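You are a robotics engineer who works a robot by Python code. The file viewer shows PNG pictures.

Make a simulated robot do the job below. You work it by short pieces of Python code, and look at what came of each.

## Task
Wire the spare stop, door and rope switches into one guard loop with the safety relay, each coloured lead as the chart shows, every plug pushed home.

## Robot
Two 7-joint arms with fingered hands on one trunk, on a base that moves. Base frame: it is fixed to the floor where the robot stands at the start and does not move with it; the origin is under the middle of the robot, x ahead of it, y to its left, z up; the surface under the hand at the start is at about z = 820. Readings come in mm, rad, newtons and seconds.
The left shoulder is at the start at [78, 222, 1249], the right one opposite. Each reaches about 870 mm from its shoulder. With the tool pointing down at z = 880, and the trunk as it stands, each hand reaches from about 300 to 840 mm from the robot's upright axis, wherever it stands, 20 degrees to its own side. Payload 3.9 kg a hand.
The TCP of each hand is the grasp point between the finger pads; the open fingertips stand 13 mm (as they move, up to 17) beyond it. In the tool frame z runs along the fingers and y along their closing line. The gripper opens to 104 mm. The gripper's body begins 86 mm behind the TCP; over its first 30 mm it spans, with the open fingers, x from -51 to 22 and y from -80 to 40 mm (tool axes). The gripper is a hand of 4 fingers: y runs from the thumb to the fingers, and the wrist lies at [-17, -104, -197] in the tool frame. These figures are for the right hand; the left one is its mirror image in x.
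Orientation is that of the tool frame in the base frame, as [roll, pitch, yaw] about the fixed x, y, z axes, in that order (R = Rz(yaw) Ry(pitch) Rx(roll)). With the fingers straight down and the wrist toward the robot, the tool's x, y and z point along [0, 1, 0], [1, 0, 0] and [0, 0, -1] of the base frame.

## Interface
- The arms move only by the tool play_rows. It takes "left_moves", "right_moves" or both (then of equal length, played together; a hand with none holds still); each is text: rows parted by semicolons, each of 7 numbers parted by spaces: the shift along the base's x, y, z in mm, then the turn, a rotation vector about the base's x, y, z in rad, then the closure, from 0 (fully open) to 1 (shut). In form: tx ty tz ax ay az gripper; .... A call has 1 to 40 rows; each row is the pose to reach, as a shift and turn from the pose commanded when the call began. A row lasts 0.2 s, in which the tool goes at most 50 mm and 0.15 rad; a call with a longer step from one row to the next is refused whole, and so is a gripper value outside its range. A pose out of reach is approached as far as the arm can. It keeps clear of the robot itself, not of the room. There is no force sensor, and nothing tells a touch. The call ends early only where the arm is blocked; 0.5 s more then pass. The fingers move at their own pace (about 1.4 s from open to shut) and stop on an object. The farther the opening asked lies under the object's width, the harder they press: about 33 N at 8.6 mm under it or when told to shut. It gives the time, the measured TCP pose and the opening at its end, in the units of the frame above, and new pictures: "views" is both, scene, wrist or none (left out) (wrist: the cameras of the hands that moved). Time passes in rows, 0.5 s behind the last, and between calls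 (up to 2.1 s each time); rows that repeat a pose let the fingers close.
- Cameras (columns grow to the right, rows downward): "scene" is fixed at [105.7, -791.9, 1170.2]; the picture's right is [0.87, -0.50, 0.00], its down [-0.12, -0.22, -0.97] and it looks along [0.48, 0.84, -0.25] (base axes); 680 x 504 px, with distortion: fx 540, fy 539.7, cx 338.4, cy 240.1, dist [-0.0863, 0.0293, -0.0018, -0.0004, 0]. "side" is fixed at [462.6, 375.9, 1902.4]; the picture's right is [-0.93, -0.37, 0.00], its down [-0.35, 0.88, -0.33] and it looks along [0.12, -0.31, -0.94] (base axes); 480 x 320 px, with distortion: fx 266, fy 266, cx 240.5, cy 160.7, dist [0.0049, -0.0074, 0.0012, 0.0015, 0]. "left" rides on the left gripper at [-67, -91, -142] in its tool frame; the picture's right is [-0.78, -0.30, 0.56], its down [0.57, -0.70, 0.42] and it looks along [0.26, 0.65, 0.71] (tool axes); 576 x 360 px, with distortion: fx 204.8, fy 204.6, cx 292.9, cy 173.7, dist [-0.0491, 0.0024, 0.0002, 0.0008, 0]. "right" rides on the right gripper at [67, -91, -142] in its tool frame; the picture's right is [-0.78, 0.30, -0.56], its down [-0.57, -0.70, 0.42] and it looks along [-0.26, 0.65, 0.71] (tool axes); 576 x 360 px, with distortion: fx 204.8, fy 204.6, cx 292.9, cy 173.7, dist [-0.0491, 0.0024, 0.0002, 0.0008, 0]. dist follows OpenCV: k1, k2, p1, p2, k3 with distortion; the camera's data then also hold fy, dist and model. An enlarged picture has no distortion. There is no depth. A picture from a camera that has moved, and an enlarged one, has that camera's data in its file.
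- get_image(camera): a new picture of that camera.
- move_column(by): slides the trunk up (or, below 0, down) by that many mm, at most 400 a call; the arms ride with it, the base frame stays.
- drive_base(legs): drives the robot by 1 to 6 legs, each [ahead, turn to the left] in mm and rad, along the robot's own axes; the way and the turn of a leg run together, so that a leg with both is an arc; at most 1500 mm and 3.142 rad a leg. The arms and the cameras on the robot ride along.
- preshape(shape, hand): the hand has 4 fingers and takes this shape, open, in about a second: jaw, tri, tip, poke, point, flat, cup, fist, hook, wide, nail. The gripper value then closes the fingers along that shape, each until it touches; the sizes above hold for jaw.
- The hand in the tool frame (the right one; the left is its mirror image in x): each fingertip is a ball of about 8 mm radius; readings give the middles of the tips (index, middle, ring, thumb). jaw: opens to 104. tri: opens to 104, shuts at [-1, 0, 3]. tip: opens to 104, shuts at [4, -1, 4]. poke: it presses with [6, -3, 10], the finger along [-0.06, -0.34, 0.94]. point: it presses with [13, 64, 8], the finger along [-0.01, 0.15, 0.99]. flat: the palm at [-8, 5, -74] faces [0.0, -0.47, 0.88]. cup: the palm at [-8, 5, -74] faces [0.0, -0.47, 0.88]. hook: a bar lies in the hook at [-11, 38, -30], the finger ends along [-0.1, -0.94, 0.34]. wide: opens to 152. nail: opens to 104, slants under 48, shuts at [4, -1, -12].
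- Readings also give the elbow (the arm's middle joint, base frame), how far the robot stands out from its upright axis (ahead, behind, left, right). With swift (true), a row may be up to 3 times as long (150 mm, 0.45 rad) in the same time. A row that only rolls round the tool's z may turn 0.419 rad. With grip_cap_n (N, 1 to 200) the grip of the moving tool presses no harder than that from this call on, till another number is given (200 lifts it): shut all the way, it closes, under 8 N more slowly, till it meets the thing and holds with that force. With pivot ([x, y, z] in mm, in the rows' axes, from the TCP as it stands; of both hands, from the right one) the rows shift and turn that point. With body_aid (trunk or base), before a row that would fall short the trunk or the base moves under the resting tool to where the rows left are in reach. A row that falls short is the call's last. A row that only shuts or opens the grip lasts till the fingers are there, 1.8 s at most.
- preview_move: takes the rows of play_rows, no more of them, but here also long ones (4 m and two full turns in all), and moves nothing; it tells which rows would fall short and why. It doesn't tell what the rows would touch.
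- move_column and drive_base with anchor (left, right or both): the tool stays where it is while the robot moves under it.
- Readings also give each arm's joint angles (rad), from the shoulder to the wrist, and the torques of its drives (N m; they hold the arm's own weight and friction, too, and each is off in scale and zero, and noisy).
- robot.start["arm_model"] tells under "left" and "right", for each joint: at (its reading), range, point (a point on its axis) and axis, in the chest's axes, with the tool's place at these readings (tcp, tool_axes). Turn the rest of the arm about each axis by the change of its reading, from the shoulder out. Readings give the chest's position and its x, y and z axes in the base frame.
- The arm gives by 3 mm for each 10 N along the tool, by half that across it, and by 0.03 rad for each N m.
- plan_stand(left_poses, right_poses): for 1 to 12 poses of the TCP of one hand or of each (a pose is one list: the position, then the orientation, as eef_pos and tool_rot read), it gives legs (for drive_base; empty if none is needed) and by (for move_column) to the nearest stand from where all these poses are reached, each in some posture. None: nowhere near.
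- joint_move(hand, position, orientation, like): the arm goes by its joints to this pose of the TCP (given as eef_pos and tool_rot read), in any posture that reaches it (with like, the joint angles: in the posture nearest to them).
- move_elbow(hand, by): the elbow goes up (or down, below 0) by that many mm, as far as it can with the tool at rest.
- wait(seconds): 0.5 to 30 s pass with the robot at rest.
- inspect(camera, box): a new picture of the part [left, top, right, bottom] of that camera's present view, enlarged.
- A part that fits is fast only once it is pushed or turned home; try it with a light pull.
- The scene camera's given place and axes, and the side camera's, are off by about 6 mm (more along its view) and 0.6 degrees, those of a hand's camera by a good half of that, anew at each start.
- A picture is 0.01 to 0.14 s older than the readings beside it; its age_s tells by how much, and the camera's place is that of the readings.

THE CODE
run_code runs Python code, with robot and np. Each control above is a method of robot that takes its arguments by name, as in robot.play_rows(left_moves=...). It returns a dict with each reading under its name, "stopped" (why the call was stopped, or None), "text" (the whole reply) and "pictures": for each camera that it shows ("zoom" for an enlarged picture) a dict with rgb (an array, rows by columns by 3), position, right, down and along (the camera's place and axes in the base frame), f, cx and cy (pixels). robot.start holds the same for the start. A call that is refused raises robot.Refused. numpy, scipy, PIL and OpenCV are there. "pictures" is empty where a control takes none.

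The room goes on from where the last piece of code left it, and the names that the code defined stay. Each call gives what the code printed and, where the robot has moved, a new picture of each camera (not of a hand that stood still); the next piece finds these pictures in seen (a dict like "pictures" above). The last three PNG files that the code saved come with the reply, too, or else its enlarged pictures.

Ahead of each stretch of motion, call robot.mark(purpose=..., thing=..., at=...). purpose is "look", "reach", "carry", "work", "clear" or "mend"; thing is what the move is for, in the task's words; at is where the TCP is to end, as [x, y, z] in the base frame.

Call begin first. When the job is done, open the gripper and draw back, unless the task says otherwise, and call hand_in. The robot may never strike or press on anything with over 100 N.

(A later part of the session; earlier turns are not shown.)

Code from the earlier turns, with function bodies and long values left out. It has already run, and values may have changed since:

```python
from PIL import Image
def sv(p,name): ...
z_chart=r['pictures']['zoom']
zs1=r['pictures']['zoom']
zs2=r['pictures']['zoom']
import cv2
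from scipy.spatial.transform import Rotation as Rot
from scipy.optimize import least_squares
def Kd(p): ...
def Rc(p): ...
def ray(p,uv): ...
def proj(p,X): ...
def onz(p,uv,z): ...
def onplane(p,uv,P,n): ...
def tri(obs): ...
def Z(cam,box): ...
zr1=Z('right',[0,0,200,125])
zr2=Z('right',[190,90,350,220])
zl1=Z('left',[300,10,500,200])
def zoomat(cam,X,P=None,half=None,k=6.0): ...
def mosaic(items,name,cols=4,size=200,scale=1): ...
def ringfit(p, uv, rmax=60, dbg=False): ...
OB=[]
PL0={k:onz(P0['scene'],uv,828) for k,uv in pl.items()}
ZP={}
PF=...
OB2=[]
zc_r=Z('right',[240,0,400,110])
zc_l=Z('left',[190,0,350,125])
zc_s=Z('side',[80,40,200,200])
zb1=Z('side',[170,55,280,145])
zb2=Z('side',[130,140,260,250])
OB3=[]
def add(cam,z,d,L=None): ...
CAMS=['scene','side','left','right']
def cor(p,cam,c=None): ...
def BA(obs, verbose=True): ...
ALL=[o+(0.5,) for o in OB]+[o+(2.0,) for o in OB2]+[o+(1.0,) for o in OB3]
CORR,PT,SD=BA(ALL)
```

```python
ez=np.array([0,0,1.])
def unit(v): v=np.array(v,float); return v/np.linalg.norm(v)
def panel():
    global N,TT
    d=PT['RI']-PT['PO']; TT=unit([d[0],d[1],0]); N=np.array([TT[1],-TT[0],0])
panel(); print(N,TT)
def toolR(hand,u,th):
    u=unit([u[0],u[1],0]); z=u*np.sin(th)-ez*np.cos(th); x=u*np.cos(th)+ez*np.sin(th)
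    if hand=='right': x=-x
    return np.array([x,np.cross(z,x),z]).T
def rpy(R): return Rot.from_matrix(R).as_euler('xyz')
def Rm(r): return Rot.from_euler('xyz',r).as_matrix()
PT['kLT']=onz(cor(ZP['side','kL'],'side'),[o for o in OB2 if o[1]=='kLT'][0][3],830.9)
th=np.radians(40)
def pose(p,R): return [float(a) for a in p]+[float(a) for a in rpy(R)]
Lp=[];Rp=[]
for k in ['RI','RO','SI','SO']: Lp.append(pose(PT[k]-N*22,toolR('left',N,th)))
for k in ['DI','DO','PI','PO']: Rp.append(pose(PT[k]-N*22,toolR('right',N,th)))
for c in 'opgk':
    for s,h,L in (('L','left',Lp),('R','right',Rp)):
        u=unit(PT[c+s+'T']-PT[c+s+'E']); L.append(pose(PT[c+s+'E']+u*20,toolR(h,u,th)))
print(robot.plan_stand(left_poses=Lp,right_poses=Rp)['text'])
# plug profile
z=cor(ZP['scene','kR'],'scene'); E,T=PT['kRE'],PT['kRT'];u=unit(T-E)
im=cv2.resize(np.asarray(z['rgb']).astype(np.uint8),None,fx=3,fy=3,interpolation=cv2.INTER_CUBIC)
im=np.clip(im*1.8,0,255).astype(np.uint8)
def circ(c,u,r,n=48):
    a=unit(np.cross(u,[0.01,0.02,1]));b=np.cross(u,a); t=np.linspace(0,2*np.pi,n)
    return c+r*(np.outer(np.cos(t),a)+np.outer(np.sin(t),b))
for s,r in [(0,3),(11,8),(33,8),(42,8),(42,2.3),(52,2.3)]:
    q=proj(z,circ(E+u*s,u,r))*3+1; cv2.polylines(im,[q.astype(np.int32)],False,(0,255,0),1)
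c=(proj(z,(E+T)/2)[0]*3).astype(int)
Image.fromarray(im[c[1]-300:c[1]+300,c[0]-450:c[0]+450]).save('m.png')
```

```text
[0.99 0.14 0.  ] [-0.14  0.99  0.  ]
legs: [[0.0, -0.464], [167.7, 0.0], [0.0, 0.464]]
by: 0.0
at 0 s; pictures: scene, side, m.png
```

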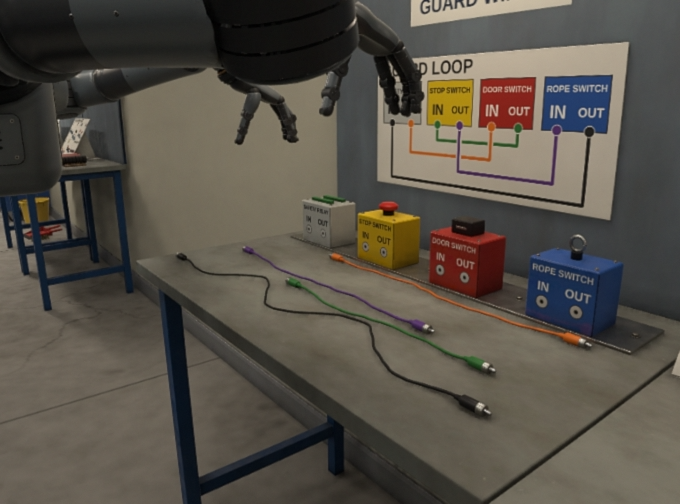

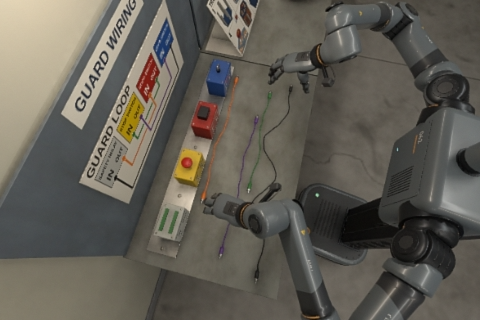

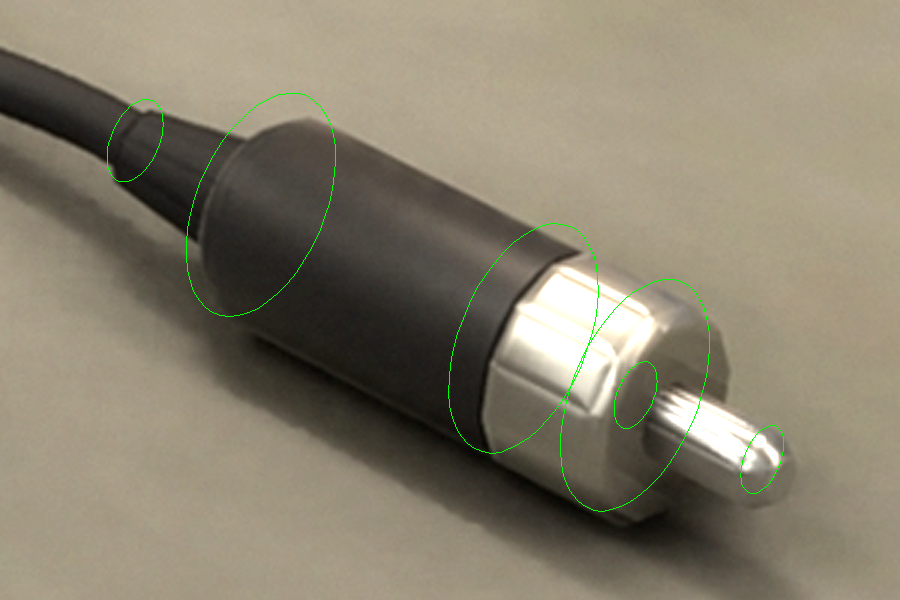

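```python
AM=robot.start['arm_model']
def fk(hand,q,chest=np.array([0,0,1247.]),Rch=np.eye(3),full=False):
    m=AM[hand];R=np.eye(3);t=np.zeros(3);pts=[];axs=[]
    for i in range(7):
        a=unit(m['axis'][i]);p=np.array(m['point'][i])
        pts.append(Rch@(R@p+t)+chest);axs.append(Rch@R@a)
        Ri=Rot.from_rotvec(a*(q[i]-m['at'][i])).as_matrix()
        t=R@(p-Ri@p)+t;R=R@Ri
    P=Rch@(R@np.array(m['tcp'])+t)+chest; RR=Rch@R@np.array(m['tool_axes']).T
    return (P,RR,np.array(pts),np.array(axs)) if full else (P,RR)
def ik(hand,P,R,q0,chest,n=60):
    q=np.array(q0,float);rg=np.array(AM[hand]['range'])
    for i in range(n):
        p,r,pts,axs=fk(hand,q,chest,full=True)
        e=np.concatenate([(P-p)/300,Rot.from_matrix(R@r.T).as_rotvec()])
        if np.linalg.norm(e)<1e-4:break
        J=np.vstack([np.cross(axs,p-pts).T/300,axs.T])
        dq=J.T@np.linalg.solve(J@J.T+1e-3*np.eye(6),e); m=np.abs(dq).max()
        if m>0.2:dq*=0.2/m
        q=np.clip(q+dq,rg[:,0]+0.03,rg[:,1]-0.03)
    return q,np.linalg.norm(e[:3])*300,np.linalg.norm(e[3:]),pts
def ikpath(hand,P,R,q0,chest):
    p0,r0=fk(hand,q0,chest); rv=Rot.from_matrix(R@r0.T).as_rotvec();q=q0
    for s in np.linspace(0,1,9)[1:]:
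        q,e1,e2,pts=ik(hand,p0+(P-p0)*s,Rot.from_rotvec(rv*s).as_matrix()@r0,q,chest,n=25)
    return q,e1,e2,pts
for ch in ([0,0,1147],[120,0,1247],[120,0,1167]):
    ch=np.array(ch,float);print(ch)
    for h,L,nm in (('left',Lp,'RI RO SI SO oL pL gL kL'),('right',Rp,'DI DO PI PO oR pR gR kR')):
        for p,n_ in zip(L,nm.split()):
            q,e1,e2,pts=ikpath(h,np.array(p[:3]),Rm(p[3:]),AM[h]['at'],ch)
            print(h,n_,q,round(e1,1),round(e2,3),'elbow',pts[3].round(),'d',round(np.linalg.norm(pts[5]-pts[1])))
```

```text
[   0.    0. 1147.]
left RI [ 0.5   1.14 -0.42  1.44  1.78 -0.86 -1.69] 0.0 0.0 elbow [ 201.  469. 1054.] d 553
left RO [ 0.57  1.15 -0.57  1.55  1.68 -0.74 -1.5 ] 0.0 0.0 elbow [ 212.  465. 1060.] d 534
left SI [ 0.83  1.   -0.96  1.65  1.24 -0.57 -0.93] 0.0 0.0 elbow [ 271.  425. 1064.] d 515
left SO [ 0.92  0.89 -1.05  1.6   1.08 -0.56 -0.74] 0.0 0.0 elbow [ 297.  397. 1061.] d 521
left oL [ 1.01  0.6  -1.23  1.3   0.31 -1.55  0.91] 0.0 0.0 elbow [ 334.  319. 1038.] d 553
left pL [ 0.46  1.2  -0.92  1.99  0.19 -1.53  0.92] 0.0 0.0 elbow [ 183.  474. 1048.] d 409
left gL [ 0.98  0.59 -1.38  1.82  0.36 -1.98  1.26] 6.7 0.031 elbow [ 327.  317. 1023.] d 456
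left kL [-0.18  1.54 -0.61  2.42  0.05 -1.5   1.16] 0.0 0.0 elbow [  70.  512. 1119.] d 292
right DI [ 1.21  0.34 -0.65  0.32 -1.33  0.96 -2.97] 88.8 2.358 elbow [ 367. -240. 1078.] d 624
right DO [ 1.35  0.29 -0.55  0.06 -1.26  1.08 -2.97] 139.5 2.553 elbow [ 377. -219. 1115.] d 633
right PI [ 1.64  0.4  -0.69  0.06 -1.42  1.57 -2.97] 374.0 2.219 elbow [ 377. -209. 1216.] d 633
right PO [ 1.52  0.5  -0.68  0.06 -1.47  1.39 -2.97] 287.7 2.339 elbow [ 378. -250. 1189.] d 633
right oR [ 1.07  0.73 -0.93  0.9  -2.7   0.96 -2.95] 0.0 0.0 elbow [ 335. -348. 1075.] d 587
right pR [ 1.03  0.79 -1.12  1.67 -2.79  1.55 -2.47] 0.0 0.0 elbow [ 323. -365. 1068.] d 459
right gR [ 0.78  1.15 -0.92  1.82 -2.75  1.31 -2.59] 0.0 0.0 elbow [ 243. -454. 1082.] d 423
right kR [ 0.49  1.46 -0.76  2.07 -2.72  1.2  -2.52] 0.0 0.0 elbow [ 162. -500. 1122.] d 360
[ 120.    0. 1247.]
left RI [ 0.09  1.33 -0.43  1.74  1.99 -0.53 -1.87] 0.0 0.0 elbow [ 232.  500. 1170.] d 496
left RO [ 0.38  1.44 -0.85  1.86  1.89 -0.28 -1.63] 0.0 0.0 elbow [ 268.  501. 1205.] d 471
left SI [ 0.51  1.14 -1.08  1.91  0.61 -0.33 -0.45] 0.0 0.0 elbow [ 317.  463. 1137.] d 445
left SO [ 0.58  0.99 -1.13  1.86  0.46 -0.42 -0.31] 0.0 0.0 elbow [ 344.  436. 1115.] d 450
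left oL [ 0.7   0.69 -1.28  1.6   0.09 -1.64  1.11] 0.0 0.0 elbow [ 390.  362. 1079.] d 491
left pL [ 0.07  1.21 -0.95  2.09 -0.15 -1.47  1.14] 0.0 0.0 elbow [ 222.  484. 1124.] d 368
left gL [ 0.64  0.54 -1.5   1.9   0.04 -1.98  1.39] 21.6 0.098 elbow [ 377.  326. 1044.] d 424
left kL [-0.65  1.3  -0.62  2.3  -0.49 -1.37  1.28] 0.0 0.0 elbow [  93.  490. 1176.] d 297
right DI [ 1.58  0.76 -2.06  1.43 -2.5  -0.15 -2.97] 0.0 0.0 elbow [ 481. -321. 1286.] d 496
right DO [ 1.58  0.85 -2.13  1.42 -2.52 -0.27 -2.97] 0.0 0.0 elbow [ 470. -344. 1293.] d 500
right PI [ 0.87  0.58 -0.25  0.33 -1.44  1.22 -2.97] 107.2 2.76 elbow [ 436. -339. 1121.] d 623
right PO [ 1.4   0.53 -0.24  0.06 -1.42  1.44 -2.97] 387.8 2.593 elbow [ 493. -283. 1256.] d 633
right oR [ 0.85  0.94 -1.13  1.39 -2.83  1.05 -2.53] 2.2 0.01 elbow [ 400. -412. 1152.] d 516
right pR [ 1.07  0.8  -1.54  1.87 -2.83  1.61 -2.02] 0.8 0.003 elbow [ 443. -366. 1168.] d 414
right gR [ 0.9   1.24 -1.47  2.05 -2.83  1.34 -2.09] 25.6 0.108 elbow [ 358. -463. 1203.] d 370
right kR [ 0.35  1.51 -1.05  2.27 -2.83  1.25 -2.14] 60.3 0.26 elbow [ 253. -506. 1218.] d 312
[ 120.    0. 1167.]
left RI [-0.05  1.39 -0.15  1.88  1.89 -0.65 -1.67] 0.0 0.0 elbow [ 211.  507. 1109.] d 468
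left RO [ 0.16  1.5  -0.47  2.    1.76 -0.44 -1.42] 0.0 0.0 elbow [ 238.  509. 1139.] d 441
left SI [ 0.53  1.24 -0.92  2.09  0.82 -0.48 -0.54] 0.0 0.0 elbow [ 311.  478. 1088.] d 411
left SO [ 0.63  1.09 -1.01  2.04  0.65 -0.57 -0.38] 0.0 0.0 elbow [ 345.  452. 1065.] d 415
left oL [ 0.79  0.79 -1.22  1.8   0.2  -1.78  1.06] 0.0 0.0 elbow [ 402.  382. 1032.] d 453
left pL [ 0.08  1.38 -0.83  2.31  0.02 -1.56  1.1 ] 0.0 0.0 elbow [ 223.  502. 1092.] d 318
left gL [ 1.38  0.64 -1.89  2.21  0.82 -1.98  1.9 ] 1.7 0.008 elbow [ 485.  304. 1143.] d 379
left kL [-0.96  1.14 -0.22  2.48 -0.47 -1.36  0.98] 17.9 0.041 elbow [  28.  463. 1106.] d 247
right DI [ 1.88  0.78 -2.26  1.55 -2.28 -0.21 -2.97] 0.0 0.0 elbow [ 469. -306. 1285.] d 465
right DO [ 0.75  0.79 -0.67  1.29 -1.46  0.85 -2.97] 75.7 1.939 elbow [ 400. -390. 1039.] d 508
right PI [ 0.76  0.71 -0.24  0.78 -1.49  1.25 -2.97] 95.0 2.429 elbow [ 409. -377. 1037.] d 586
right PO [ 1.    0.68 -0.2   0.24 -1.5   1.37 -2.97] 105.1 2.736 elbow [ 448. -357. 1087.] d 627
right oR [ 0.82  1.04 -0.93  1.55 -2.76  1.17 -2.69] 0.0 0.0 elbow [ 385. -433. 1089.] d 481
right pR [ 0.95  0.91 -1.23  2.06 -2.83  1.74 -2.25] 0.2 0.001 elbow [ 419. -397. 1085.] d 368
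right gR [ 0.58  1.35 -0.93  2.22 -2.83  1.42 -2.38] 2.0 0.009 elbow [ 306. -488. 1119.] d 327
right kR [ 0.19  1.7  -0.7   2.42 -2.83  1.23 -2.22] 8.7 0.038 elbow [ 229. -511. 1191.] d 274
at 0 s; pictures: none, as the robot has not moved
```

```python
def ikm(hand,P,R,q0,chest,n=80,Rch=np.eye(3)):
    # IK with null-space drive toward joint-range middles
    q=np.array(q0,float);rg=np.array(AM[hand]['range']);mid=rg.mean(1);hw=(rg[:,1]-rg[:,0])/2
    for i in range(n):
        p,r,pts,axs=fk(hand,q,chest,Rch,full=True)
        e=np.concatenate([(P-p)/300,Rot.from_matrix(R@r.T).as_rotvec()])
        J=np.vstack([np.cross(axs,p-pts).T/300,axs.T]);Ji=J.T@np.linalg.inv(J@J.T+1e-4*np.eye(6))
        g=-((q-mid)/hw)**7*(1.0 if i<n-10 else 0)
        dq=Ji@e+(np.eye(7)-Ji@J)@g*0.5; m=np.abs(dq).max()
        if m>0.2:dq*=0.2/m
        q=np.clip(q+dq,rg[:,0]+0.01,rg[:,1]-0.01)
    mg=np.minimum(q-rg[:,0],rg[:,1]-q)
    return q,np.linalg.norm(e[:3])*300,mg.min(),pts
qn=np.array([0.5,1.1,-0.7,1.8,0.8,-1.0,0.3])
for th_ in (37,):
  th=np.radians(th_)
  tg={}
  for k in ['RI','SO']: tg[k]=('left',PT[k]-N*22,toolR('left',N,th))
  for k in ['DI','PO']: tg[k]=('right',PT[k]-N*22,toolR('right',N,th))
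  for k in ['oL','gL','kL','pR','kR']:
    h='left' if k[1]=='L' else 'right';u=unit(PT[k+'T']-PT[k+'E']);tg[k]=(h,PT[k+'E']+u*20,toolR(h,u,th))
  tg['oR']=('right',np.array([735,-200,831.]),toolR('right',-TT,th))
  for ch in ([0,0,1100],[60,0,1247],[60,0,1167],[100,0,1247],[100,0,1167]):
    ch=np.array(ch,float);print(ch)
    for k,(h,P,R) in tg.items():
        q,e,mg,pts=ikm(h,P,R,qn,ch);print('  ',k,q,round(e,1),round(mg,2),pts[3].round())
```

```text
[   0.    0. 1100.]
   RI [ 0.52  1.07 -0.25  1.45  1.64 -1.06 -1.57] 0.0 0.94 [210. 460. 998.]
   SO [ 0.94  0.89 -0.91  1.63  1.19 -0.74 -0.8 ] 0.0 0.89 [ 302.  395. 1020.]
   DI [ 1.04  0.64 -0.84  1.34  1.45 -0.87 -1.27] 0.0 1.04 [ 339. -329. 1014.]
   PO [ 1.14  0.67 -0.38  0.55  1.6  -1.32 -2.09] 0.0 0.52 [ 348. -337. 1055.]
   oL [ 1.24  0.76 -1.45  1.46  0.6  -1.53  1.04] 0.0 0.48 [ 348.  342. 1062.]
   gL [ 1.78  0.68 -2.    2.01  1.07 -1.61  1.72] 0.0 0.4 [ 365.  281. 1192.]
   kL [-0.43  1.22 -0.17  2.49  0.04 -1.56  0.8 ] 0.0 0.03 [  14.  491. 1002.]
   pR [ 1.2   0.91 -1.5   1.91  0.48 -1.53  1.06] 0.0 0.48 [ 327. -381. 1069.]
   kR [ 0.16  1.36 -0.59  2.24  0.23 -1.28  0.69] 0.0 0.28 [ 122. -501. 1030.]
   oR [ 1.05  0.62 -1.13  1.3   0.34 -1.34  0.66] 0.0 0.67 [ 339. -321. 1006.]
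[  60.    0. 1247.]
   RI [ 0.23  0.98 -0.24  1.5   1.63 -0.87 -1.76] 0.0 1.02 [ 215.  455. 1092.]
   SO [ 0.72  0.88 -1.11  1.65  0.86 -0.45 -0.62] 0.0 0.86 [ 323.  406. 1117.]
   DI [ 0.89  0.7  -1.11  1.44  1.39 -0.53 -1.24] 0.0 1.08 [ 368. -354. 1123.]
   PO [ 0.74  0.66 -0.31  0.86  1.59 -1.17 -2.14] 0.0 0.83 [ 348. -366. 1104.]
   oL [ 0.62  0.48 -0.97  1.32 -0.08 -1.49  0.88] 0.0 0.52 [ 324.  314. 1044.]
   gL [ 0.02 -0.05 -0.7   1.58 -0.9  -1.59  0.61] 0.0 0.35 [160. 188. 960.]
   kL [-0.4   1.35 -0.7   2.25 -0.3  -1.35  1.27] 0.0 0.26 [  80.  499. 1170.]
   pR [ 0.33  0.46 -0.91  1.68 -0.34 -1.45  0.66] 0.0 0.56 [ 246. -325.  999.]
   kR [-0.07  1.17 -0.75  2.05 -0.22 -1.11  0.88] 0.0 0.46 [ 135. -482. 1116.]
   oR [ 0.71  0.49 -1.05  1.25 -0.03 -1.23  0.75] 0.0 0.78 [ 342. -313. 1060.]
[  60.    0. 1167.]
   RI [ 0.23  1.11 -0.18  1.64  1.65 -0.93 -1.6 ] 0.0 0.87 [ 208.  475. 1044.]
   SO [ 0.77  0.97 -0.99  1.81  0.95 -0.61 -0.62] 0.0 0.7 [ 324.  422. 1064.]
   DI [ 0.92  0.78 -1.01  1.59  1.35 -0.66 -1.11] 0.0 0.92 [ 369. -372. 1065.]
   PO [ 0.72  0.8  -0.34  1.1   1.64 -1.2  -1.93] 0.0 0.81 [ 336. -398. 1044.]
   oL [ 0.95  0.77 -1.31  1.6   0.35 -1.61  1.08] 0.0 0.4 [ 372.  365. 1062.]
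   gL [ 0.04 -0.14 -0.66  1.74 -0.97 -1.69  0.4 ] 0.0 0.26 [166. 165. 884.]
   kL [-0.69  1.09 -0.25  2.45 -0.28 -1.39  0.86] 0.0 0.06 [   6.  466. 1059.]
   pR [ 0.52  0.65 -1.01  1.91 -0.1  -1.65  0.72] 0.0 0.36 [ 293. -364.  967.]
   kR [-0.14  1.28 -0.55  2.26 -0.05 -1.21  0.76] 0.0 0.25 [ 127. -496. 1067.]
   oR [ 0.83  0.65 -1.1   1.48  0.15 -1.38  0.74] 0.0 0.62 [ 361. -345. 1023.]
[ 100.    0. 1247.]
   RI [ 0.07  1.04 -0.19  1.65  1.65 -0.82 -1.73] 0.0 0.86 [ 215.  469. 1099.]
   SO [ 0.62  0.94 -1.08  1.8   0.7  -0.47 -0.5 ] 0.0 0.71 [ 337.  425. 1112.]
   DI [ 0.84  0.81 -1.18  1.63  1.22 -0.46 -1.02] 0.0 0.88 [ 392. -381. 1127.]
   PO [ 0.54  0.77 -0.31  1.18  1.61 -1.12 -2.01] 0.0 0.89 [ 339. -401. 1084.]
   oL [ 0.46  0.46 -0.86  1.47 -0.23 -1.55  0.82] 0.0 0.46 [ 326.  318. 1017.]
   gL [-0.12 -0.06 -0.74  1.68 -0.99 -1.58  0.6 ] 0.0 0.34 [159. 186. 959.]
   kL [-0.43  1.49 -0.81  2.32 -0.36 -1.36  1.45] 0.0 0.2 [ 127.  508. 1208.]
   pR [ 0.14  0.38 -0.82  1.77 -0.51 -1.44  0.55] 0.0 0.57 [ 233. -309.  976.]
   kR [-0.2   1.24 -0.74  2.14 -0.3  -1.11  0.96] 0.0 0.38 [ 151. -491. 1135.]
   oR [ 0.6   0.55 -1.03  1.43 -0.08 -1.31  0.76] 0.0 0.69 [ 357. -334. 1048.]
[ 100.    0. 1167.]
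   RI [ 0.04  1.16 -0.07  1.79  1.67 -0.89 -1.58] 0.0 0.72 [ 209.  487. 1051.]
   SO [ 0.67  1.04 -0.97  1.96  0.83 -0.62 -0.51] 0.0 0.55 [ 339.  441. 1062.]
   DI [ 0.87  0.88 -1.05  1.78  1.23 -0.63 -0.95] 0.0 0.73 [ 390. -397. 1067.]
   PO [ 0.55  0.89 -0.3   1.36  1.66 -1.16 -1.84] 0.0 0.85 [ 333. -427. 1031.]
   oL [ 1.    0.87 -1.43  1.79  0.41 -1.66  1.22] 0.0 0.35 [ 408.  386. 1085.]
   gL [-0.1  -0.15 -0.72  1.84 -1.06 -1.68  0.39] 0.0 0.26 [165. 162. 883.]
   kL [-0.85  0.38 -0.14  2.48 -0.55 -1.18  0.29] 0.0 0.03 [-42. 303. 976.]
   pR [ 0.13  0.28 -0.7   1.94 -0.54 -1.57  0.32] 0.0 0.43 [ 234. -284.  890.]
   kR [-0.34  1.31 -0.46  2.36 -0.13 -1.2   0.8 ] 0.0 0.16 [ 133. -498. 1081.]
   oR [ 0.77  0.73 -1.12  1.66  0.13 -1.46  0.79] 0.0 0.55 [ 385. -368. 1022.]
at 0 s; pictures: none, as the robot has not moved
```

```python
robot.mark(purpose='reach',thing='orange lead, left plug',at=[610,274,1098])
r=robot.drive_base(legs=[[70,0]]);print(r['stopped'])
r=robot.preshape(shape='tip',hand='left')
r=robot.preshape(shape='tip',hand='right');print(r['text'])
ST=r
```

```text
None
clock: 3.4
left_eef_pos: [609.7, 275.1, 1100.2]
left_tool_rot: [3.141, 0.001, 1.572]
left_finger_gap: 98.4
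left_shape: tip
left_fingertips: [[-12.2, 57.7, 3.8], [11.0, -3.4, -46.3], [30.2, -6.5, -54.0], [-0.1, -60.2, 1.3]]
left_joint angles: [0.417, 1.339, -0.29, 2.278, 1.0, -1.37, 0.895]
left_joint torques: [11.2, 8.39, 8.98, 0.67, -1.2, 0.56, 0.01]
left_elbow: [235.4, 495.6, 1199.6]
right_eef_pos: [581.4, -155.5, 1165.3]
right_tool_rot: [3.142, -0.001, 1.576]
right_finger_gap: 98.2
right_shape: tip
right_fingertips: [[12.2, 58.1, 2.8], [-11.8, -3.3, -40.2], [-29.8, -7.4, -49.3], [0.5, -59.1, 0.6]]
right_joint angles: [0.958, 1.215, -0.452, 2.047, -1.983, 1.625, -2.274]
right_joint torques: [14.18, 7.18, 5.56, -0.38, 0.27, -0.27, -0.13]
right_elbow: [326.5, -453.1, 1238.2]
trunk travel left (down, up): [-700.0, 240.0]
robot x, y, heading: [70.1, 1.3, -0.0]
stands out: [608.0, 235.0, 570.0, 534.0]
chest position: [70.3, 0.3, 1247.7]
chest axes: [[1.0, 0.0033, 0.0], [-0.0033, 1.0, 0.0], [0.0, 0.0, 1.0]]
at 3 s; pictures: scene, right, left, side
```

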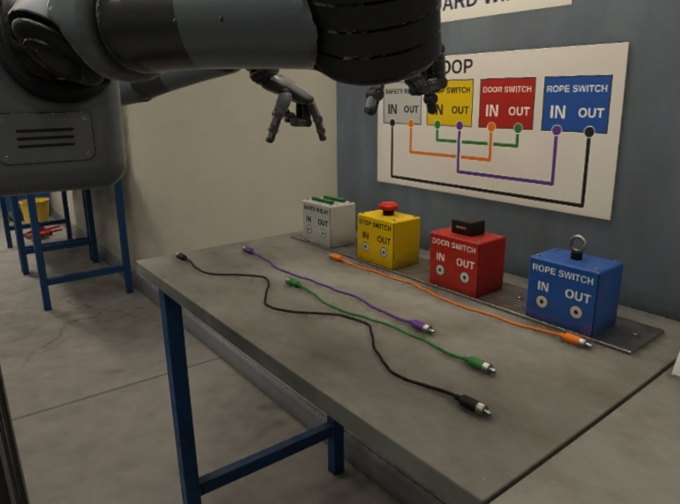

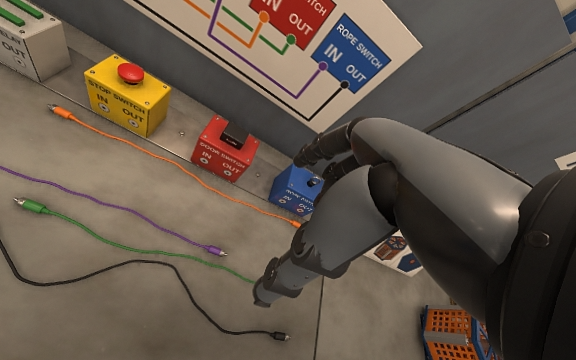

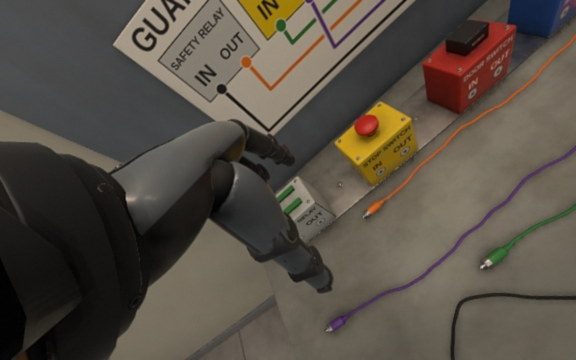

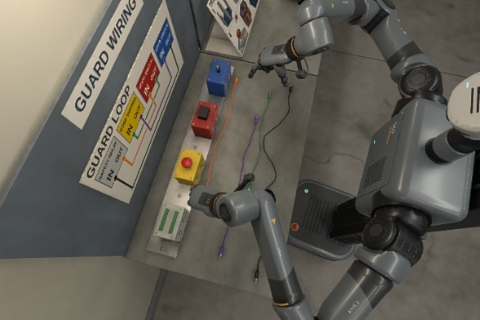

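```python
P1=dict(seen)
zh1=zoomat('scene',np.array([609.7,275.1,1140]),P1)
zh2=zoomat('side',np.array([581,-155.5,1200]),P1,k=4.5)
def tool2base(r,hand,p): return np.array(r[hand+'_eef_pos'])+np.atleast_2d(p)@Rm(r[hand+'_tool_rot']).T
def drawpts(z,cam,pts,name,rad=8,scale=1.5,gain=1.6,lines=()):
    im=cv2.resize(np.clip(np.asarray(z['rgb'])*gain,0,255).astype(np.uint8),None,fx=scale,fy=scale,interpolation=cv2.INTER_CUBIC);zc=cor(z,cam)
    for X in pts:
        q=(proj(zc,X)[0]+0.5)*scale-0.5;d=(X-zc['position'])@zc['along']
        cv2.circle(im,tuple(np.round(q*8).astype(int)),int(8*rad*scale*z['f']/d),(0,255,0),1,cv2.LINE_AA,3)
    for L in lines:
        q=(proj(zc,L)+0.5)*scale-0.5;cv2.polylines(im,[np.round(q*8).astype(np.int32)],False,(255,255,0),1,cv2.LINE_AA,3)
    if name: Image.fromarray(im).save(name)
    return im
def grid(r,hand):
    L=[]
    for y in range(-60,61,20): L.append(tool2base(r,hand,[[0,y,-100],[0,y,20]]))
    for z in range(-100,21,20): L.append(tool2base(r,hand,[[0,-60,z],[0,60,z]]))
    return L
drawpts(zh1,'scene',tool2base(ST,'left',ST['left_fingertips']),'a.png')
drawpts(zh2,'side',tool2base(ST,'right',ST['right_fingertips']),'b.png',scale=2);
```

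```text
at 3 s; pictures: a.png, b.png
```

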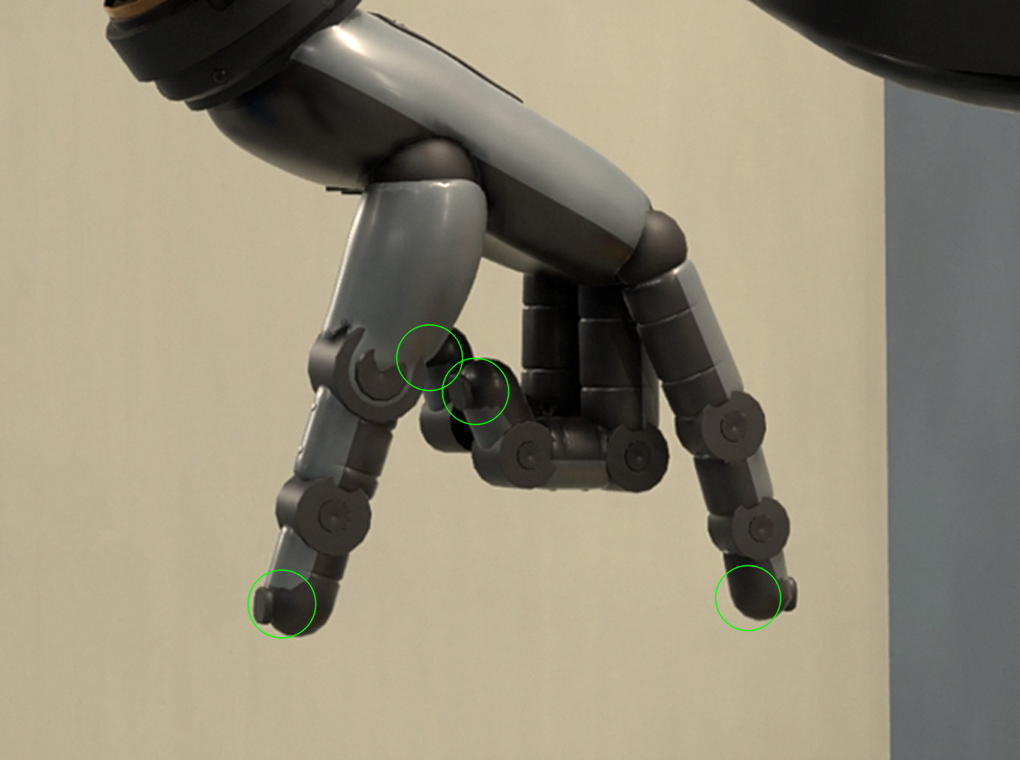

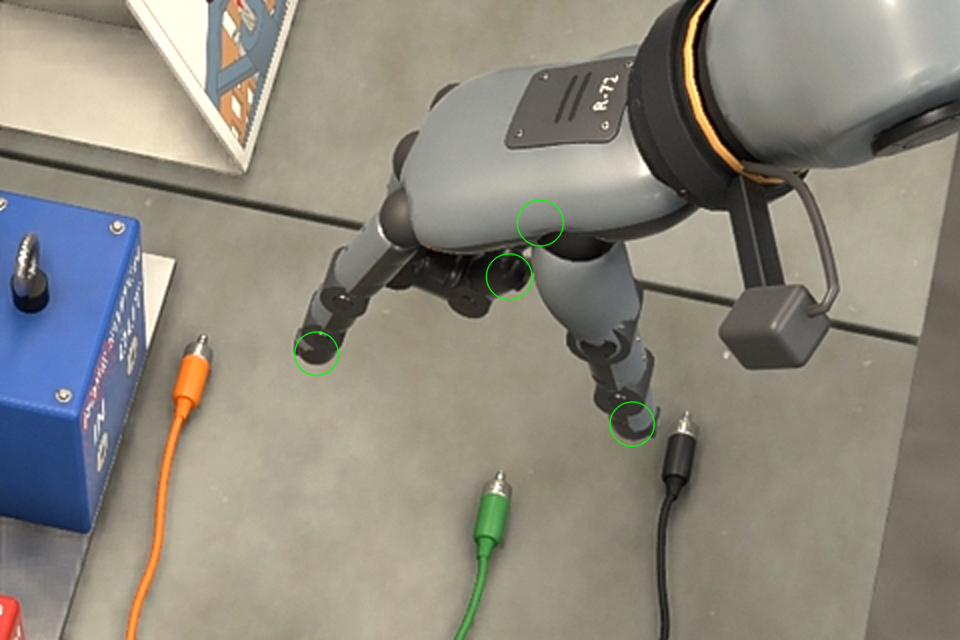

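```python
zc=cor(zh1,'scene');Pt=np.array(ST['left_eef_pos']);Rt=Rm(ST['left_tool_rot'])
def tl(uv,x): return (onplane(zc,np.array(uv)/1.5,Pt+Rt[:,0]*x,Rt[:,0])-Pt)@Rt
for n,uv,x in [('itip',(755,591),-12),('ttip',(303,604),0),('iDIP',(761,528),-20),('iPIP',(733,426),-21),('iMCP',(652,245),-15),('mPIP',(637,457),3),('mDIP',(531,455),3),('rDIP',(447,425),30),('tIP',(335,515),-9),('tMCP',(382,372),-12),('tbase',(425,185),-12),('mtip',(487,385),11)]: print(n,tl(uv,x))
def sockobs(cam,keys,P,L,k=6.0):
    items=[]
    for key in keys:
        pc=cor(P[cam],cam);H,W=P[cam]['rgb'].shape[:2];u,v=proj(pc,PT[key])[0]
        if not(8<u<W-8 and 8<v<H-8): continue
        z=zoomat(cam,PT[key],{cam:pc},k=k);uv=proj(cor(z,cam),PT[key])[0]
        g=cv2.GaussianBlur(np.asarray(z['rgb']).astype(np.float32).min(2),(0,0),2)
        try:
            x0,y0=int(uv[0]),int(uv[1]);w=7;sub=g[y0-w:y0+w+1,x0-w:x0+w+1];iy,ix=np.unravel_index(sub.argmin(),sub.shape)
            d=np.linalg.norm(PT[key]-pc['position'])
            c,e,ei=ringfit(z,(x0-w+ix,y0-w+iy),rmax=max(60,z['f']*22/d))
        except Exception as ex: print(key,'fail');continue
        print(cam,key,'res',c-uv,np.array(e[1]));L.append((cam,key,z,c,0.7));items.append((z,c,cam+key))
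    return items
NEW=[]
it=sockobs('left',['SI','SO','DI','DO','PI','RO'],P1,NEW)+sockobs('right',['RO','SI','SO','DI','DO','PI','PO'],P1,NEW)
mosaic(it,'m.png',cols=6,size=160,scale=2)
```

```text
itip [-12.    59.97   2.36]
ttip [ -0.   -54.61   1.7 ]
iDIP [-20.    57.59 -13.22]
iPIP [-21.    49.78 -37.61]
iMCP [-15.    31.9  -79.89]
mPIP [  3.    35.88 -29.96]
mDIP [  3.     7.3  -31.12]
rDIP [ 30.    -2.28 -37.76]
tIP [ -9.   -49.51 -19.1 ]
tMCP [-12.   -37.69 -51.53]
tbase [-12.   -25.3  -93.57]
mtip [ 11.    -0.12 -47.56]
left SI res [2.   5.08] [28.85 61.7 ]
left SO res [1.75 5.1 ] [28.69 64.36]
left DI res [0.08 4.71] [25.71 74.28]
left DO res [-0.54  4.67] [23.78 76.9 ]
left PI res [ 3.94 -7.05] [ 30.11 104.42]
RO fail
right RO res [-3.83  6.99] [23.49 90.27]
right SI res [-3.68  6.54] [25.43 71.09]
SO fail
right DI res [-2.93  6.24] [26.7  54.52]
right DO res [ 8.4  -7.56] [50.68 97.77]
right PI res [-2.53  4.93] [23.05 44.66]
right PO res [-2.46  4.7 ] [20.84 42.74]
at 3 s; pictures: m.png
```

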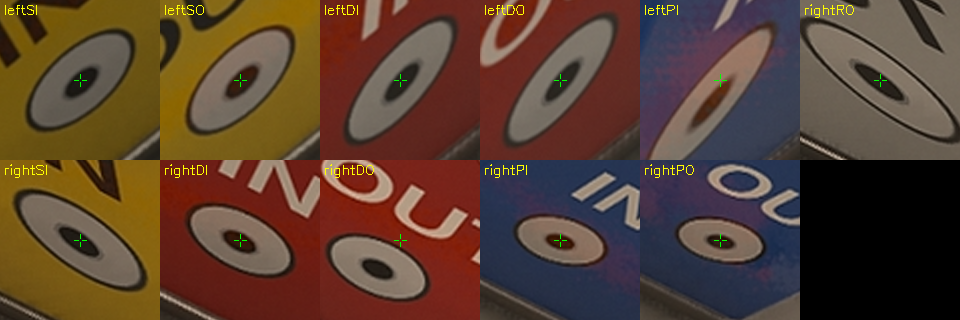

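```python
from scipy.ndimage import map_coordinates
def rectify(zc,X,a,b,half=20,res=0.1):
    g=np.arange(-half,half+1e-6,res);A,B=np.meshgrid(g,g)
    uv=proj(zc,X+A.reshape(-1,1)*a+B.reshape(-1,1)*b).astype(np.float32)
    return cv2.remap(np.asarray(zc['rgb']).astype(np.uint8),uv[:,0].reshape(A.shape),uv[:,1].reshape(A.shape),cv2.INTER_CUBIC)
def findsock(z,cam,key,half=22):
    zc=cor(z,cam);im=rectify(zc,PT[key],-TT,-ez,half,0.2).astype(np.float32).min(2)
    g=np.arange(-11,11.01,0.2);r=np.hypot(*np.meshgrid(g,g))
    t=cv2.GaussianBlur(((r>3.3)&(r<9.9)).astype(np.float32),(0,0),1.5);mask=(r<10.8).astype(np.float32)
    m=cv2.matchTemplate(im,t,cv2.TM_CCOEFF_NORMED,mask=mask);m[~np.isfinite(m)]=-1
    iy,ix=np.unravel_index(m.argmax(),m.shape);sc=m.max()
    if not(0<iy<m.shape[0]-1 and 0<ix<m.shape[1]-1): return None,0,None
    dx=0.5*(m[iy,ix-1]-m[iy,ix+1])/(m[iy,ix-1]-2*sc+m[iy,ix+1]);dy=0.5*(m[iy-1,ix]-m[iy+1,ix])/(m[iy-1,ix]-2*sc+m[iy+1,ix])
    a=(ix+dx)*0.2-half+11;b=(iy+dy)*0.2-half+11
    return proj(zc,PT[key]-TT*a-ez*b)[0],sc,np.array([a,b])
def sockobs(cam,keys,P,L,k=6.0,thr=0.8):
    items=[]
    for key in keys:
        pc=cor(P[cam],cam);H,W=P[cam]['rgb'].shape[:2];u,v=proj(pc,PT[key])[0]
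        if not(8<u<W-8 and 8<v<H-8) or (PT[key]-pc['position'])@pc['along']<20: continue
        z=zoomat(cam,PT[key],{cam:pc},k=k);c,sc,ab=findsock(z,cam,key)
        print(cam,key,round(float(sc),2),ab)
        if sc>thr: L.append((cam,key,z,c,0.7));items.append((z,c,cam+key))
    return items
def BA(obs,verbose=True,known=()):
    names=sorted({o[1] for o in obs if sum(1 for q in obs if q[1]==o[1])>=2}|{k[0] for k in known})
    obs=[o for o in obs if o[1] in names];kn={k[0]:k for k in known}
    X0=np.array([kn[n][1] if n in kn else PT[n] if n in PT else tri([(cor(o[2],o[0]),o[3]) for o in obs if o[1]==n])[0] for n in names])
    ci=np.array([CAMS.index(o[0]) for o in obs]); pi=np.array([names.index(o[1]) for o in obs])
    keyf=lambda o:(o[0],)+tuple(np.round(o[2]['position'],1))
    poses=sorted({keyf(o) for o in obs if o[0] in('left','right')});npz=len(poses)
    qi=np.array([poses.index(keyf(o)) if o[0] in('left','right') else npz for o in obs])
    Rs=np.array([Rc(o[2]) for o in obs]); Ps=np.array([o[2]['position'] for o in obs])
    ds=np.array([Rc(o[2]).T@ray(o[2],o[3])[1] for o in obs]); ns=ds[:,:2]/ds[:,2:]
    fs=np.array([o[2]['f']/o[4] for o in obs])
    sig=np.array([[4,4,7,.007,.007,.007]]*2+[[2.5,2.5,4.5,.004,.004,.004]]*2);sq=np.array([.7,.7,.7,.0015,.0015,.0015])
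    sock=[names.index(b+s) for b in 'RSDP' for s in 'IO']
    tips=[i for i,n in enumerate(names) if len(n)==3 and n[1] in 'LR' and n[2] in 'T']
    n0=24+6*npz
    def f(x,raw=False):
        C=x[:24].reshape(4,6);Q=x[24:n0].reshape(-1,6); X=x[n0:].reshape(-1,3)
        CC=C[ci]+np.vstack([Q,np.zeros(6)])[qi]
        Xc=np.einsum('nij,ni->nj',Rs,X[pi]-Ps)-CC[:,:3]
        Xc=Rot.from_rotvec(CC[:,3:]).inv().apply(Xc)
        r=(Xc[:,:2]/Xc[:,2:]-ns)*fs[:,None]
        if raw: return r
        S=X[sock]; d=S[-1]-S[0]; nn=np.array([-d[1],d[0],0])/np.hypot(d[0],d[1])
        ex=[(S[:,2]-S[:,2].mean())/0.1,((S-S.mean(0))@nn)/0.1,(Q/sq).ravel(),(X[tips,2]-X[tips,2].mean())/0.7]
        for k in known: ex.append((X[names.index(k[0])]-k[1])/k[2])
        return np.concatenate([r.ravel(),(C/sig).ravel()]+ex)
    s=least_squares(f,np.concatenate([np.array([CORR[c] for c in CAMS]).ravel(),np.zeros(6*npz),X0.ravel()]),loss='soft_l1',f_scale=2.5,x_scale='jac',max_nfev=30)
    C=s.x[:24].reshape(4,6);X=s.x[n0:].reshape(-1,3)
    sd=np.sqrt(np.diag(np.linalg.inv(s.jac.T@s.jac)));r=f(s.x,True)
    if verbose:
        print('rms',np.sqrt((r**2).mean()))
        for o,e in zip(obs,r):
            if np.abs(e).max()>2.5: print('out',o[0],o[1],e)
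        for i,c in enumerate(CAMS): print(c,C[i,:3],np.degrees(C[i,3:]),'sd',sd[6*i:6*i+3],np.degrees(sd[6*i+3:6*i+6]))
        for k in ('RI','SO','PO'): i=names.index(k);print(k,X[i],sd[n0+3*i:n0+3*i+3])
    global QN; QN=dict(zip(poses,s.x[24:n0].reshape(-1,6)))
    for i,c in enumerate(CAMS): CORR[c]=C[i]
    PT.update(dict(zip(names,X)));panel()
ALL=[]
for cam,k,z,c in OB:
    c2,sc,ab=findsock(z,cam,k);ALL.append((cam,k,z,c2 if sc>0.7 else c,0.6))
    if sc<0.85 or np.abs(c2-c).max()>1: print(cam,k,sc,c2-c)
ALL+=[o+(2.0,) for o in OB2]+[o+(1.0,) for o in OB3]
it=sockobs('left',['SI','SO','DI','DO','PI','RO'],P1,ALL)+sockobs('right',['RO','SI','SO','DI','DO','PI','PO'],P1,ALL)
BA(ALL);print(QN)
mosaic(it,'m.png',cols=6,size=160,scale=2)
```

```text
left SI 0.96 [-0.29  3.8 ]
left SO 0.97 [0.03 3.67]
left DI 0.95 [0.33 2.88]
left DO 0.95 [0.39 2.63]
left PI 0.9 [0.36 1.91]
left RO 0.95 [-1.23  4.69]
right RO 0.93 [-3.39  6.08]
right SI 0.94 [-1.89  5.69]
right SO 0.95 [-1.25  5.71]
right DI 0.96 [0.15 5.41]
right DO 0.96 [0.65 5.36]
right PI 0.94 [1.72 4.95]
right PO 0.94 [2.13 4.9 ]
rms 0.3941813589180844
scene [ 0.6  -4.44 -1.26] [ 0.09 -0.12  0.34] sd [2.7  3.09 4.54] [0.1  0.13 0.12]
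side [ 0.54 -0.91  5.63] [-0.23 -0.13  0.14] sd [3.05 2.6  4.14] [0.12 0.16 0.15]
left [-1.59  1.4  -3.76] [ 0.18 -0.15  0.04] sd [1.99 1.92 2.8 ] [0.16 0.14 0.11]
right [ 0.04  1.   10.71] [-0.14 -0.11 -0.02] sd [1.83 1.87 2.69] [0.15 0.12 0.12]
RI [699.15 394.66 863.15] [2.97 2.7  3.37]
SO [736.95 118.84 863.15] [2.89 1.93 3.37]
PO [ 796.4  -314.74  863.16] [3.05 2.56 3.37]
{('left', np.float64(450.5), np.float64(204.8), np.float64(1242.3)): array([ 0.21,  0.6 ,  0.21, -0.  ,  0.  , -0.  ]), ('left', np.float64(518.2), np.float64(207.0), np.float64(1240.5)): array([-0.34, -0.48, -0.3 ,  0.  , -0.  ,  0.  ]), ('right', np.float64(419.6), np.float64(-90.3), np.float64(1308.3)): array([-0.18,  0.58,  0.21, -0.  , -0.  , -0.  ]), ('right', np.float64(488.7), np.float64(-89.4), np.float64(1307.6)): array([ 0.18, -0.49, -0.02,  0.  ,  0.  ,  0.  ])}
at 3 s; pictures: m.png
```

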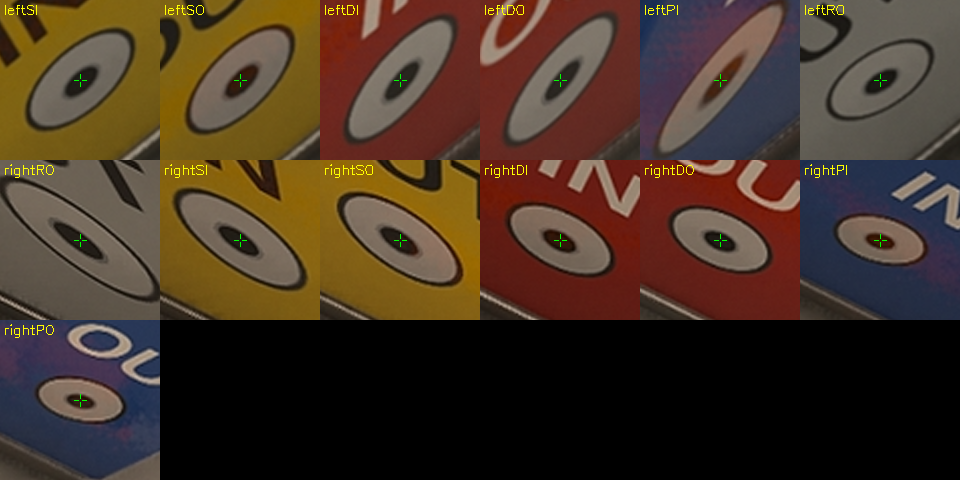

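```python
def pn(X): X=np.array(X)-PT['RI']; return np.array([X@N,X@TT,X[2]+PT['RI'][2]])
def np_(n,s,z): return np.array([*(PT['RI']+N*n+TT*s)[:2],z])
X,e=tri([(cor(zs2,'scene'),(521,429)),(cor(zb1,'side'),(273,41))]);print('plate corner',pn(X),e)
for k in ('oLE','oLT','oRE','oRT','Sfl','Rfr','Dfr','Pfl'):print(k,pn(PT[k]))
CMD={h:[np.array(ST[h+'_eef_pos']),Rm(ST[h+'_tool_rot']),0.0] for h in('left','right')}
CMD['left'][0][2]=1099.2
from scipy.interpolate import PchipInterpolator
from scipy.ndimage import gaussian_filter1d
def mkrows(hand,wps,v=42,w=0.13,smooth=0.0,ease=True,n=None):
    # wps: list of (pos,R,closure); returns absolute poses per row
    K=[tuple(CMD[hand])]+[(np.array(p,float),R,c) for p,R,c in wps];R0=K[0][1]
    ts=[0]
    for a,b in zip(K,K[1:]): ts.append(ts[-1]+max(np.linalg.norm(b[0]-a[0])/v,Rot.from_matrix(b[1]@a[1].T).magnitude()/w,abs(b[2]-a[2])/0.14,1e-3))
    ts=np.array(ts);T=ts[-1]
    V=np.array([np.concatenate([p,Rot.from_matrix(R@R0.T).as_rotvec(),[c]]) for p,R,c in K])
    tt=np.linspace(0,T,401);D=np.array([np.interp(tt,ts,V[:,i]) for i in range(7)]).T
    if smooth>0 and len(K)>2:
        m=200;ext=np.vstack([2*D[0]-D[m:0:-1],D,2*D[-1]-D[-2:-m-2:-1]]);D=gaussian_filter1d(ext,min(smooth/T*400,60),axis=0)[m:-m]
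    if ease and T>2:
        nn=int(np.ceil(T+1.2));wt=np.ones(nn);wt[0]=0.55;wt[-1]=0.3;wt[-2]=0.7
        while T/wt.sum()>1.0: wt=np.insert(wt,1,1)
    else: wt=np.ones(max(1,int(np.ceil(T))))
    if n and n>len(wt): wt=np.insert(wt,1,np.ones(n-len(wt)))
    s=np.cumsum(wt)/wt.sum()*T
    O=np.array([np.interp(s,tt,D[:,i]) for i in range(7)]).T;O[-1]=V[-1]
    return [(o[:3],Rot.from_rotvec(o[3:6]).as_matrix()@R0,float(np.clip(o[6],0,1))) for o in O]
def txt(hand,rows):
    P,R,_=CMD[hand]
    return '; '.join(' '.join('%.4f'%a for a in [*(p-P),*Rot.from_matrix(r@R.T).as_rotvec(),c]) for p,r,c in rows)
def report(r,hand):
    d=np.array(r[hand+'_eef_pos'])-CMD[hand][0];a=Rot.from_matrix(Rm(r[hand+'_tool_rot'])@CMD[hand][1].T).as_rotvec()
    print(hand,'pos',r[hand+'_eef_pos'],'err',d,np.degrees(a),'gap',r[hand+'_finger_gap'],'tips',r[hand+'_fingertips'][0],r[hand+'_fingertips'][3],'\n  q',r[hand+'_joint angles'],'tq',r[hand+'_joint torques'],'chest',r['chest position'])
def play(preview=False,**kw):
    global ST
    hs=[h for h in('left','right') if h in kw];rows={h:list(kw.pop(h)) for h in hs};n=max(len(v) for v in rows.values())
    for h in hs: rows[h]+=[rows[h][-1]]*(n-len(rows[h]))
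    a={h+'_moves':txt(h,rows[h]) for h in hs}
    if preview: print(n,'rows',robot.preview_move(**a)['text']);return
    r=robot.play_rows(**a,**kw);ST=r
    for h in hs: CMD[h]=list(rows[h][-1])
    print('rows',n,'t',r['clock'],'stopped',r['stopped'])
    if r['stopped'] or 'short' in r['text']: print(r['text'])
    for h in hs: report(r,h)
    return r
PINCH={'left':np.array([-4.,-1,4]),'right':np.array([4.,-1,4])}
def tcp_for(hand,X,R): return np.array(X)-R@PINCH[hand]
u=unit(PT['oLT']-PT['oLE']);G=PT['oLT']-u*33.5;R=toolR('left',u,0)
hov=tcp_for('left',G+ez*55-N*4,R)
rows=mkrows('left',[(hov+ez*90-N*15,R,0.55),(hov,R,0.72)],smooth=0.8)
play(preview=True,left=rows)
robot.mark(purpose='reach',thing='orange lead, left plug',at=list(tcp_for('left',G,R)))
r=play(left=rows)
```

```text
plate corner [   1.6  -805.42  830.03] [1.2, 1.2]
oLE [ -35.4  -185.01  831.43]
oLT [ -36.15 -131.55  830.8 ]
oRE [ -27.43 -707.05  831.46]
oRT [ -25.99 -760.5   830.54]
Sfl [   9.26 -199.18  934.85]
Rfr [  9.53 -79.69 935.09]
Dfr [   9.84 -516.81  934.75]
Pfl [   8.01 -636.92  935.75]
8 rows every row is in reach
left fingertips at the last pose, as now bent (base frame): [[743.0, 227.0, 887.0], [678.0, 241.0, 936.0], [672.0, 259.0, 944.0], [624.0, 221.0, 889.0]]
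rows 8 t 5.5 stopped None
left pos [681.9, 226.9, 890.4] err [-0.75 -2.96  0.21] [0.31 0.26 0.06] gap 29.7 tips [-7.4, 15.3, 2.6] [0.1, -20.4, 1.9] 
  q [0.51, 0.906, -0.815, 1.82, 0.415, -1.171, 1.108] tq [13.52, 6.57, 8.72, 4.66, -1.31, 0.49, 0.05] chest [70.6, 0.1, 1247.9]
at 6 s; pictures: scene, left, side
```

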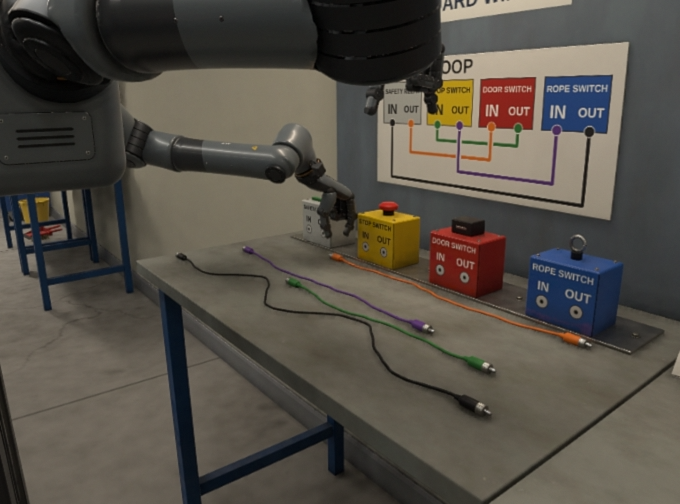

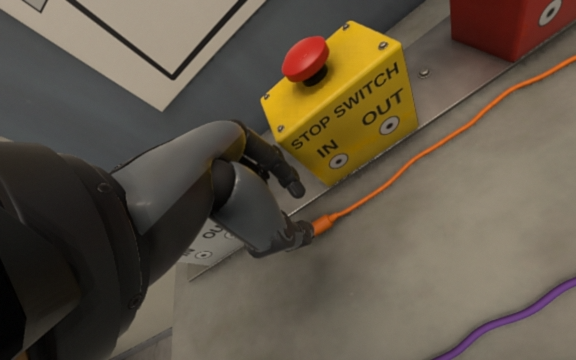

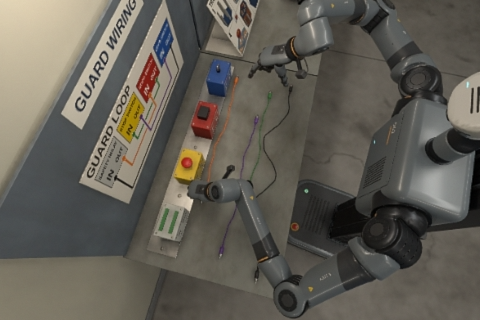

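```python
def pics(*cams): return {c:robot.get_image(camera=c)['pictures'][c] for c in cams}
P2=pics('left','right','scene','side')
it=sockobs('left',['SI','SO','DI','RI'],P2,ALL,k=4)
BA(ALL)
tp=tool2base(ST,'left',[ST['left_fingertips'][0],ST['left_fingertips'][3]]);c=tp.mean(0)-ez*15
za=zoomat('scene',c,P2);zb=zoomat('right',c,P2);zc_=zoomat('left',c,P2,k=4)
ax=[np.array([PT['oLE'],PT['oLT']])]
drawpts(za,'scene',tp,'a.png',lines=ax);drawpts(zb,'right',tp,'b.png',lines=ax);drawpts(zc_,'left',tp,'c.png',lines=ax);
```

```text
left SI 0.97 [-1.15 -1.16]
left SO 0.97 [-1.46 -1.13]
left DI 0.96 [-2.33 -0.98]
left RI 0.92 [ 0.09 -1.32]
rms 0.38816063080073643
scene [ 0.55 -4.89 -1.01] [ 0.1  -0.16  0.32] sd [2.64 2.75 3.4 ] [0.1  0.12 0.11]
side [ 1.01 -0.66  5.1 ] [-0.24 -0.13  0.09] sd [2.97 2.56 3.21] [0.12 0.16 0.14]
left [-1.43  2.03 -4.84] [ 0.18 -0.19 -0.01] sd [1.87 1.81 2.58] [0.15 0.11 0.1 ]
right [-0.13  0.93  9.91] [-0.1  -0.13 -0.05] sd [1.83 1.81 2.58] [0.15 0.11 0.11]
RI [698.21 395.14 863.84] [2.42 2.03 2.67]
SO [736.23 119.43 863.84] [2.3  1.77 2.67]
PO [ 796.02 -313.97  863.85] [2.44 2.18 2.67]
at 6 s; pictures: a.png, b.png, c.png
```

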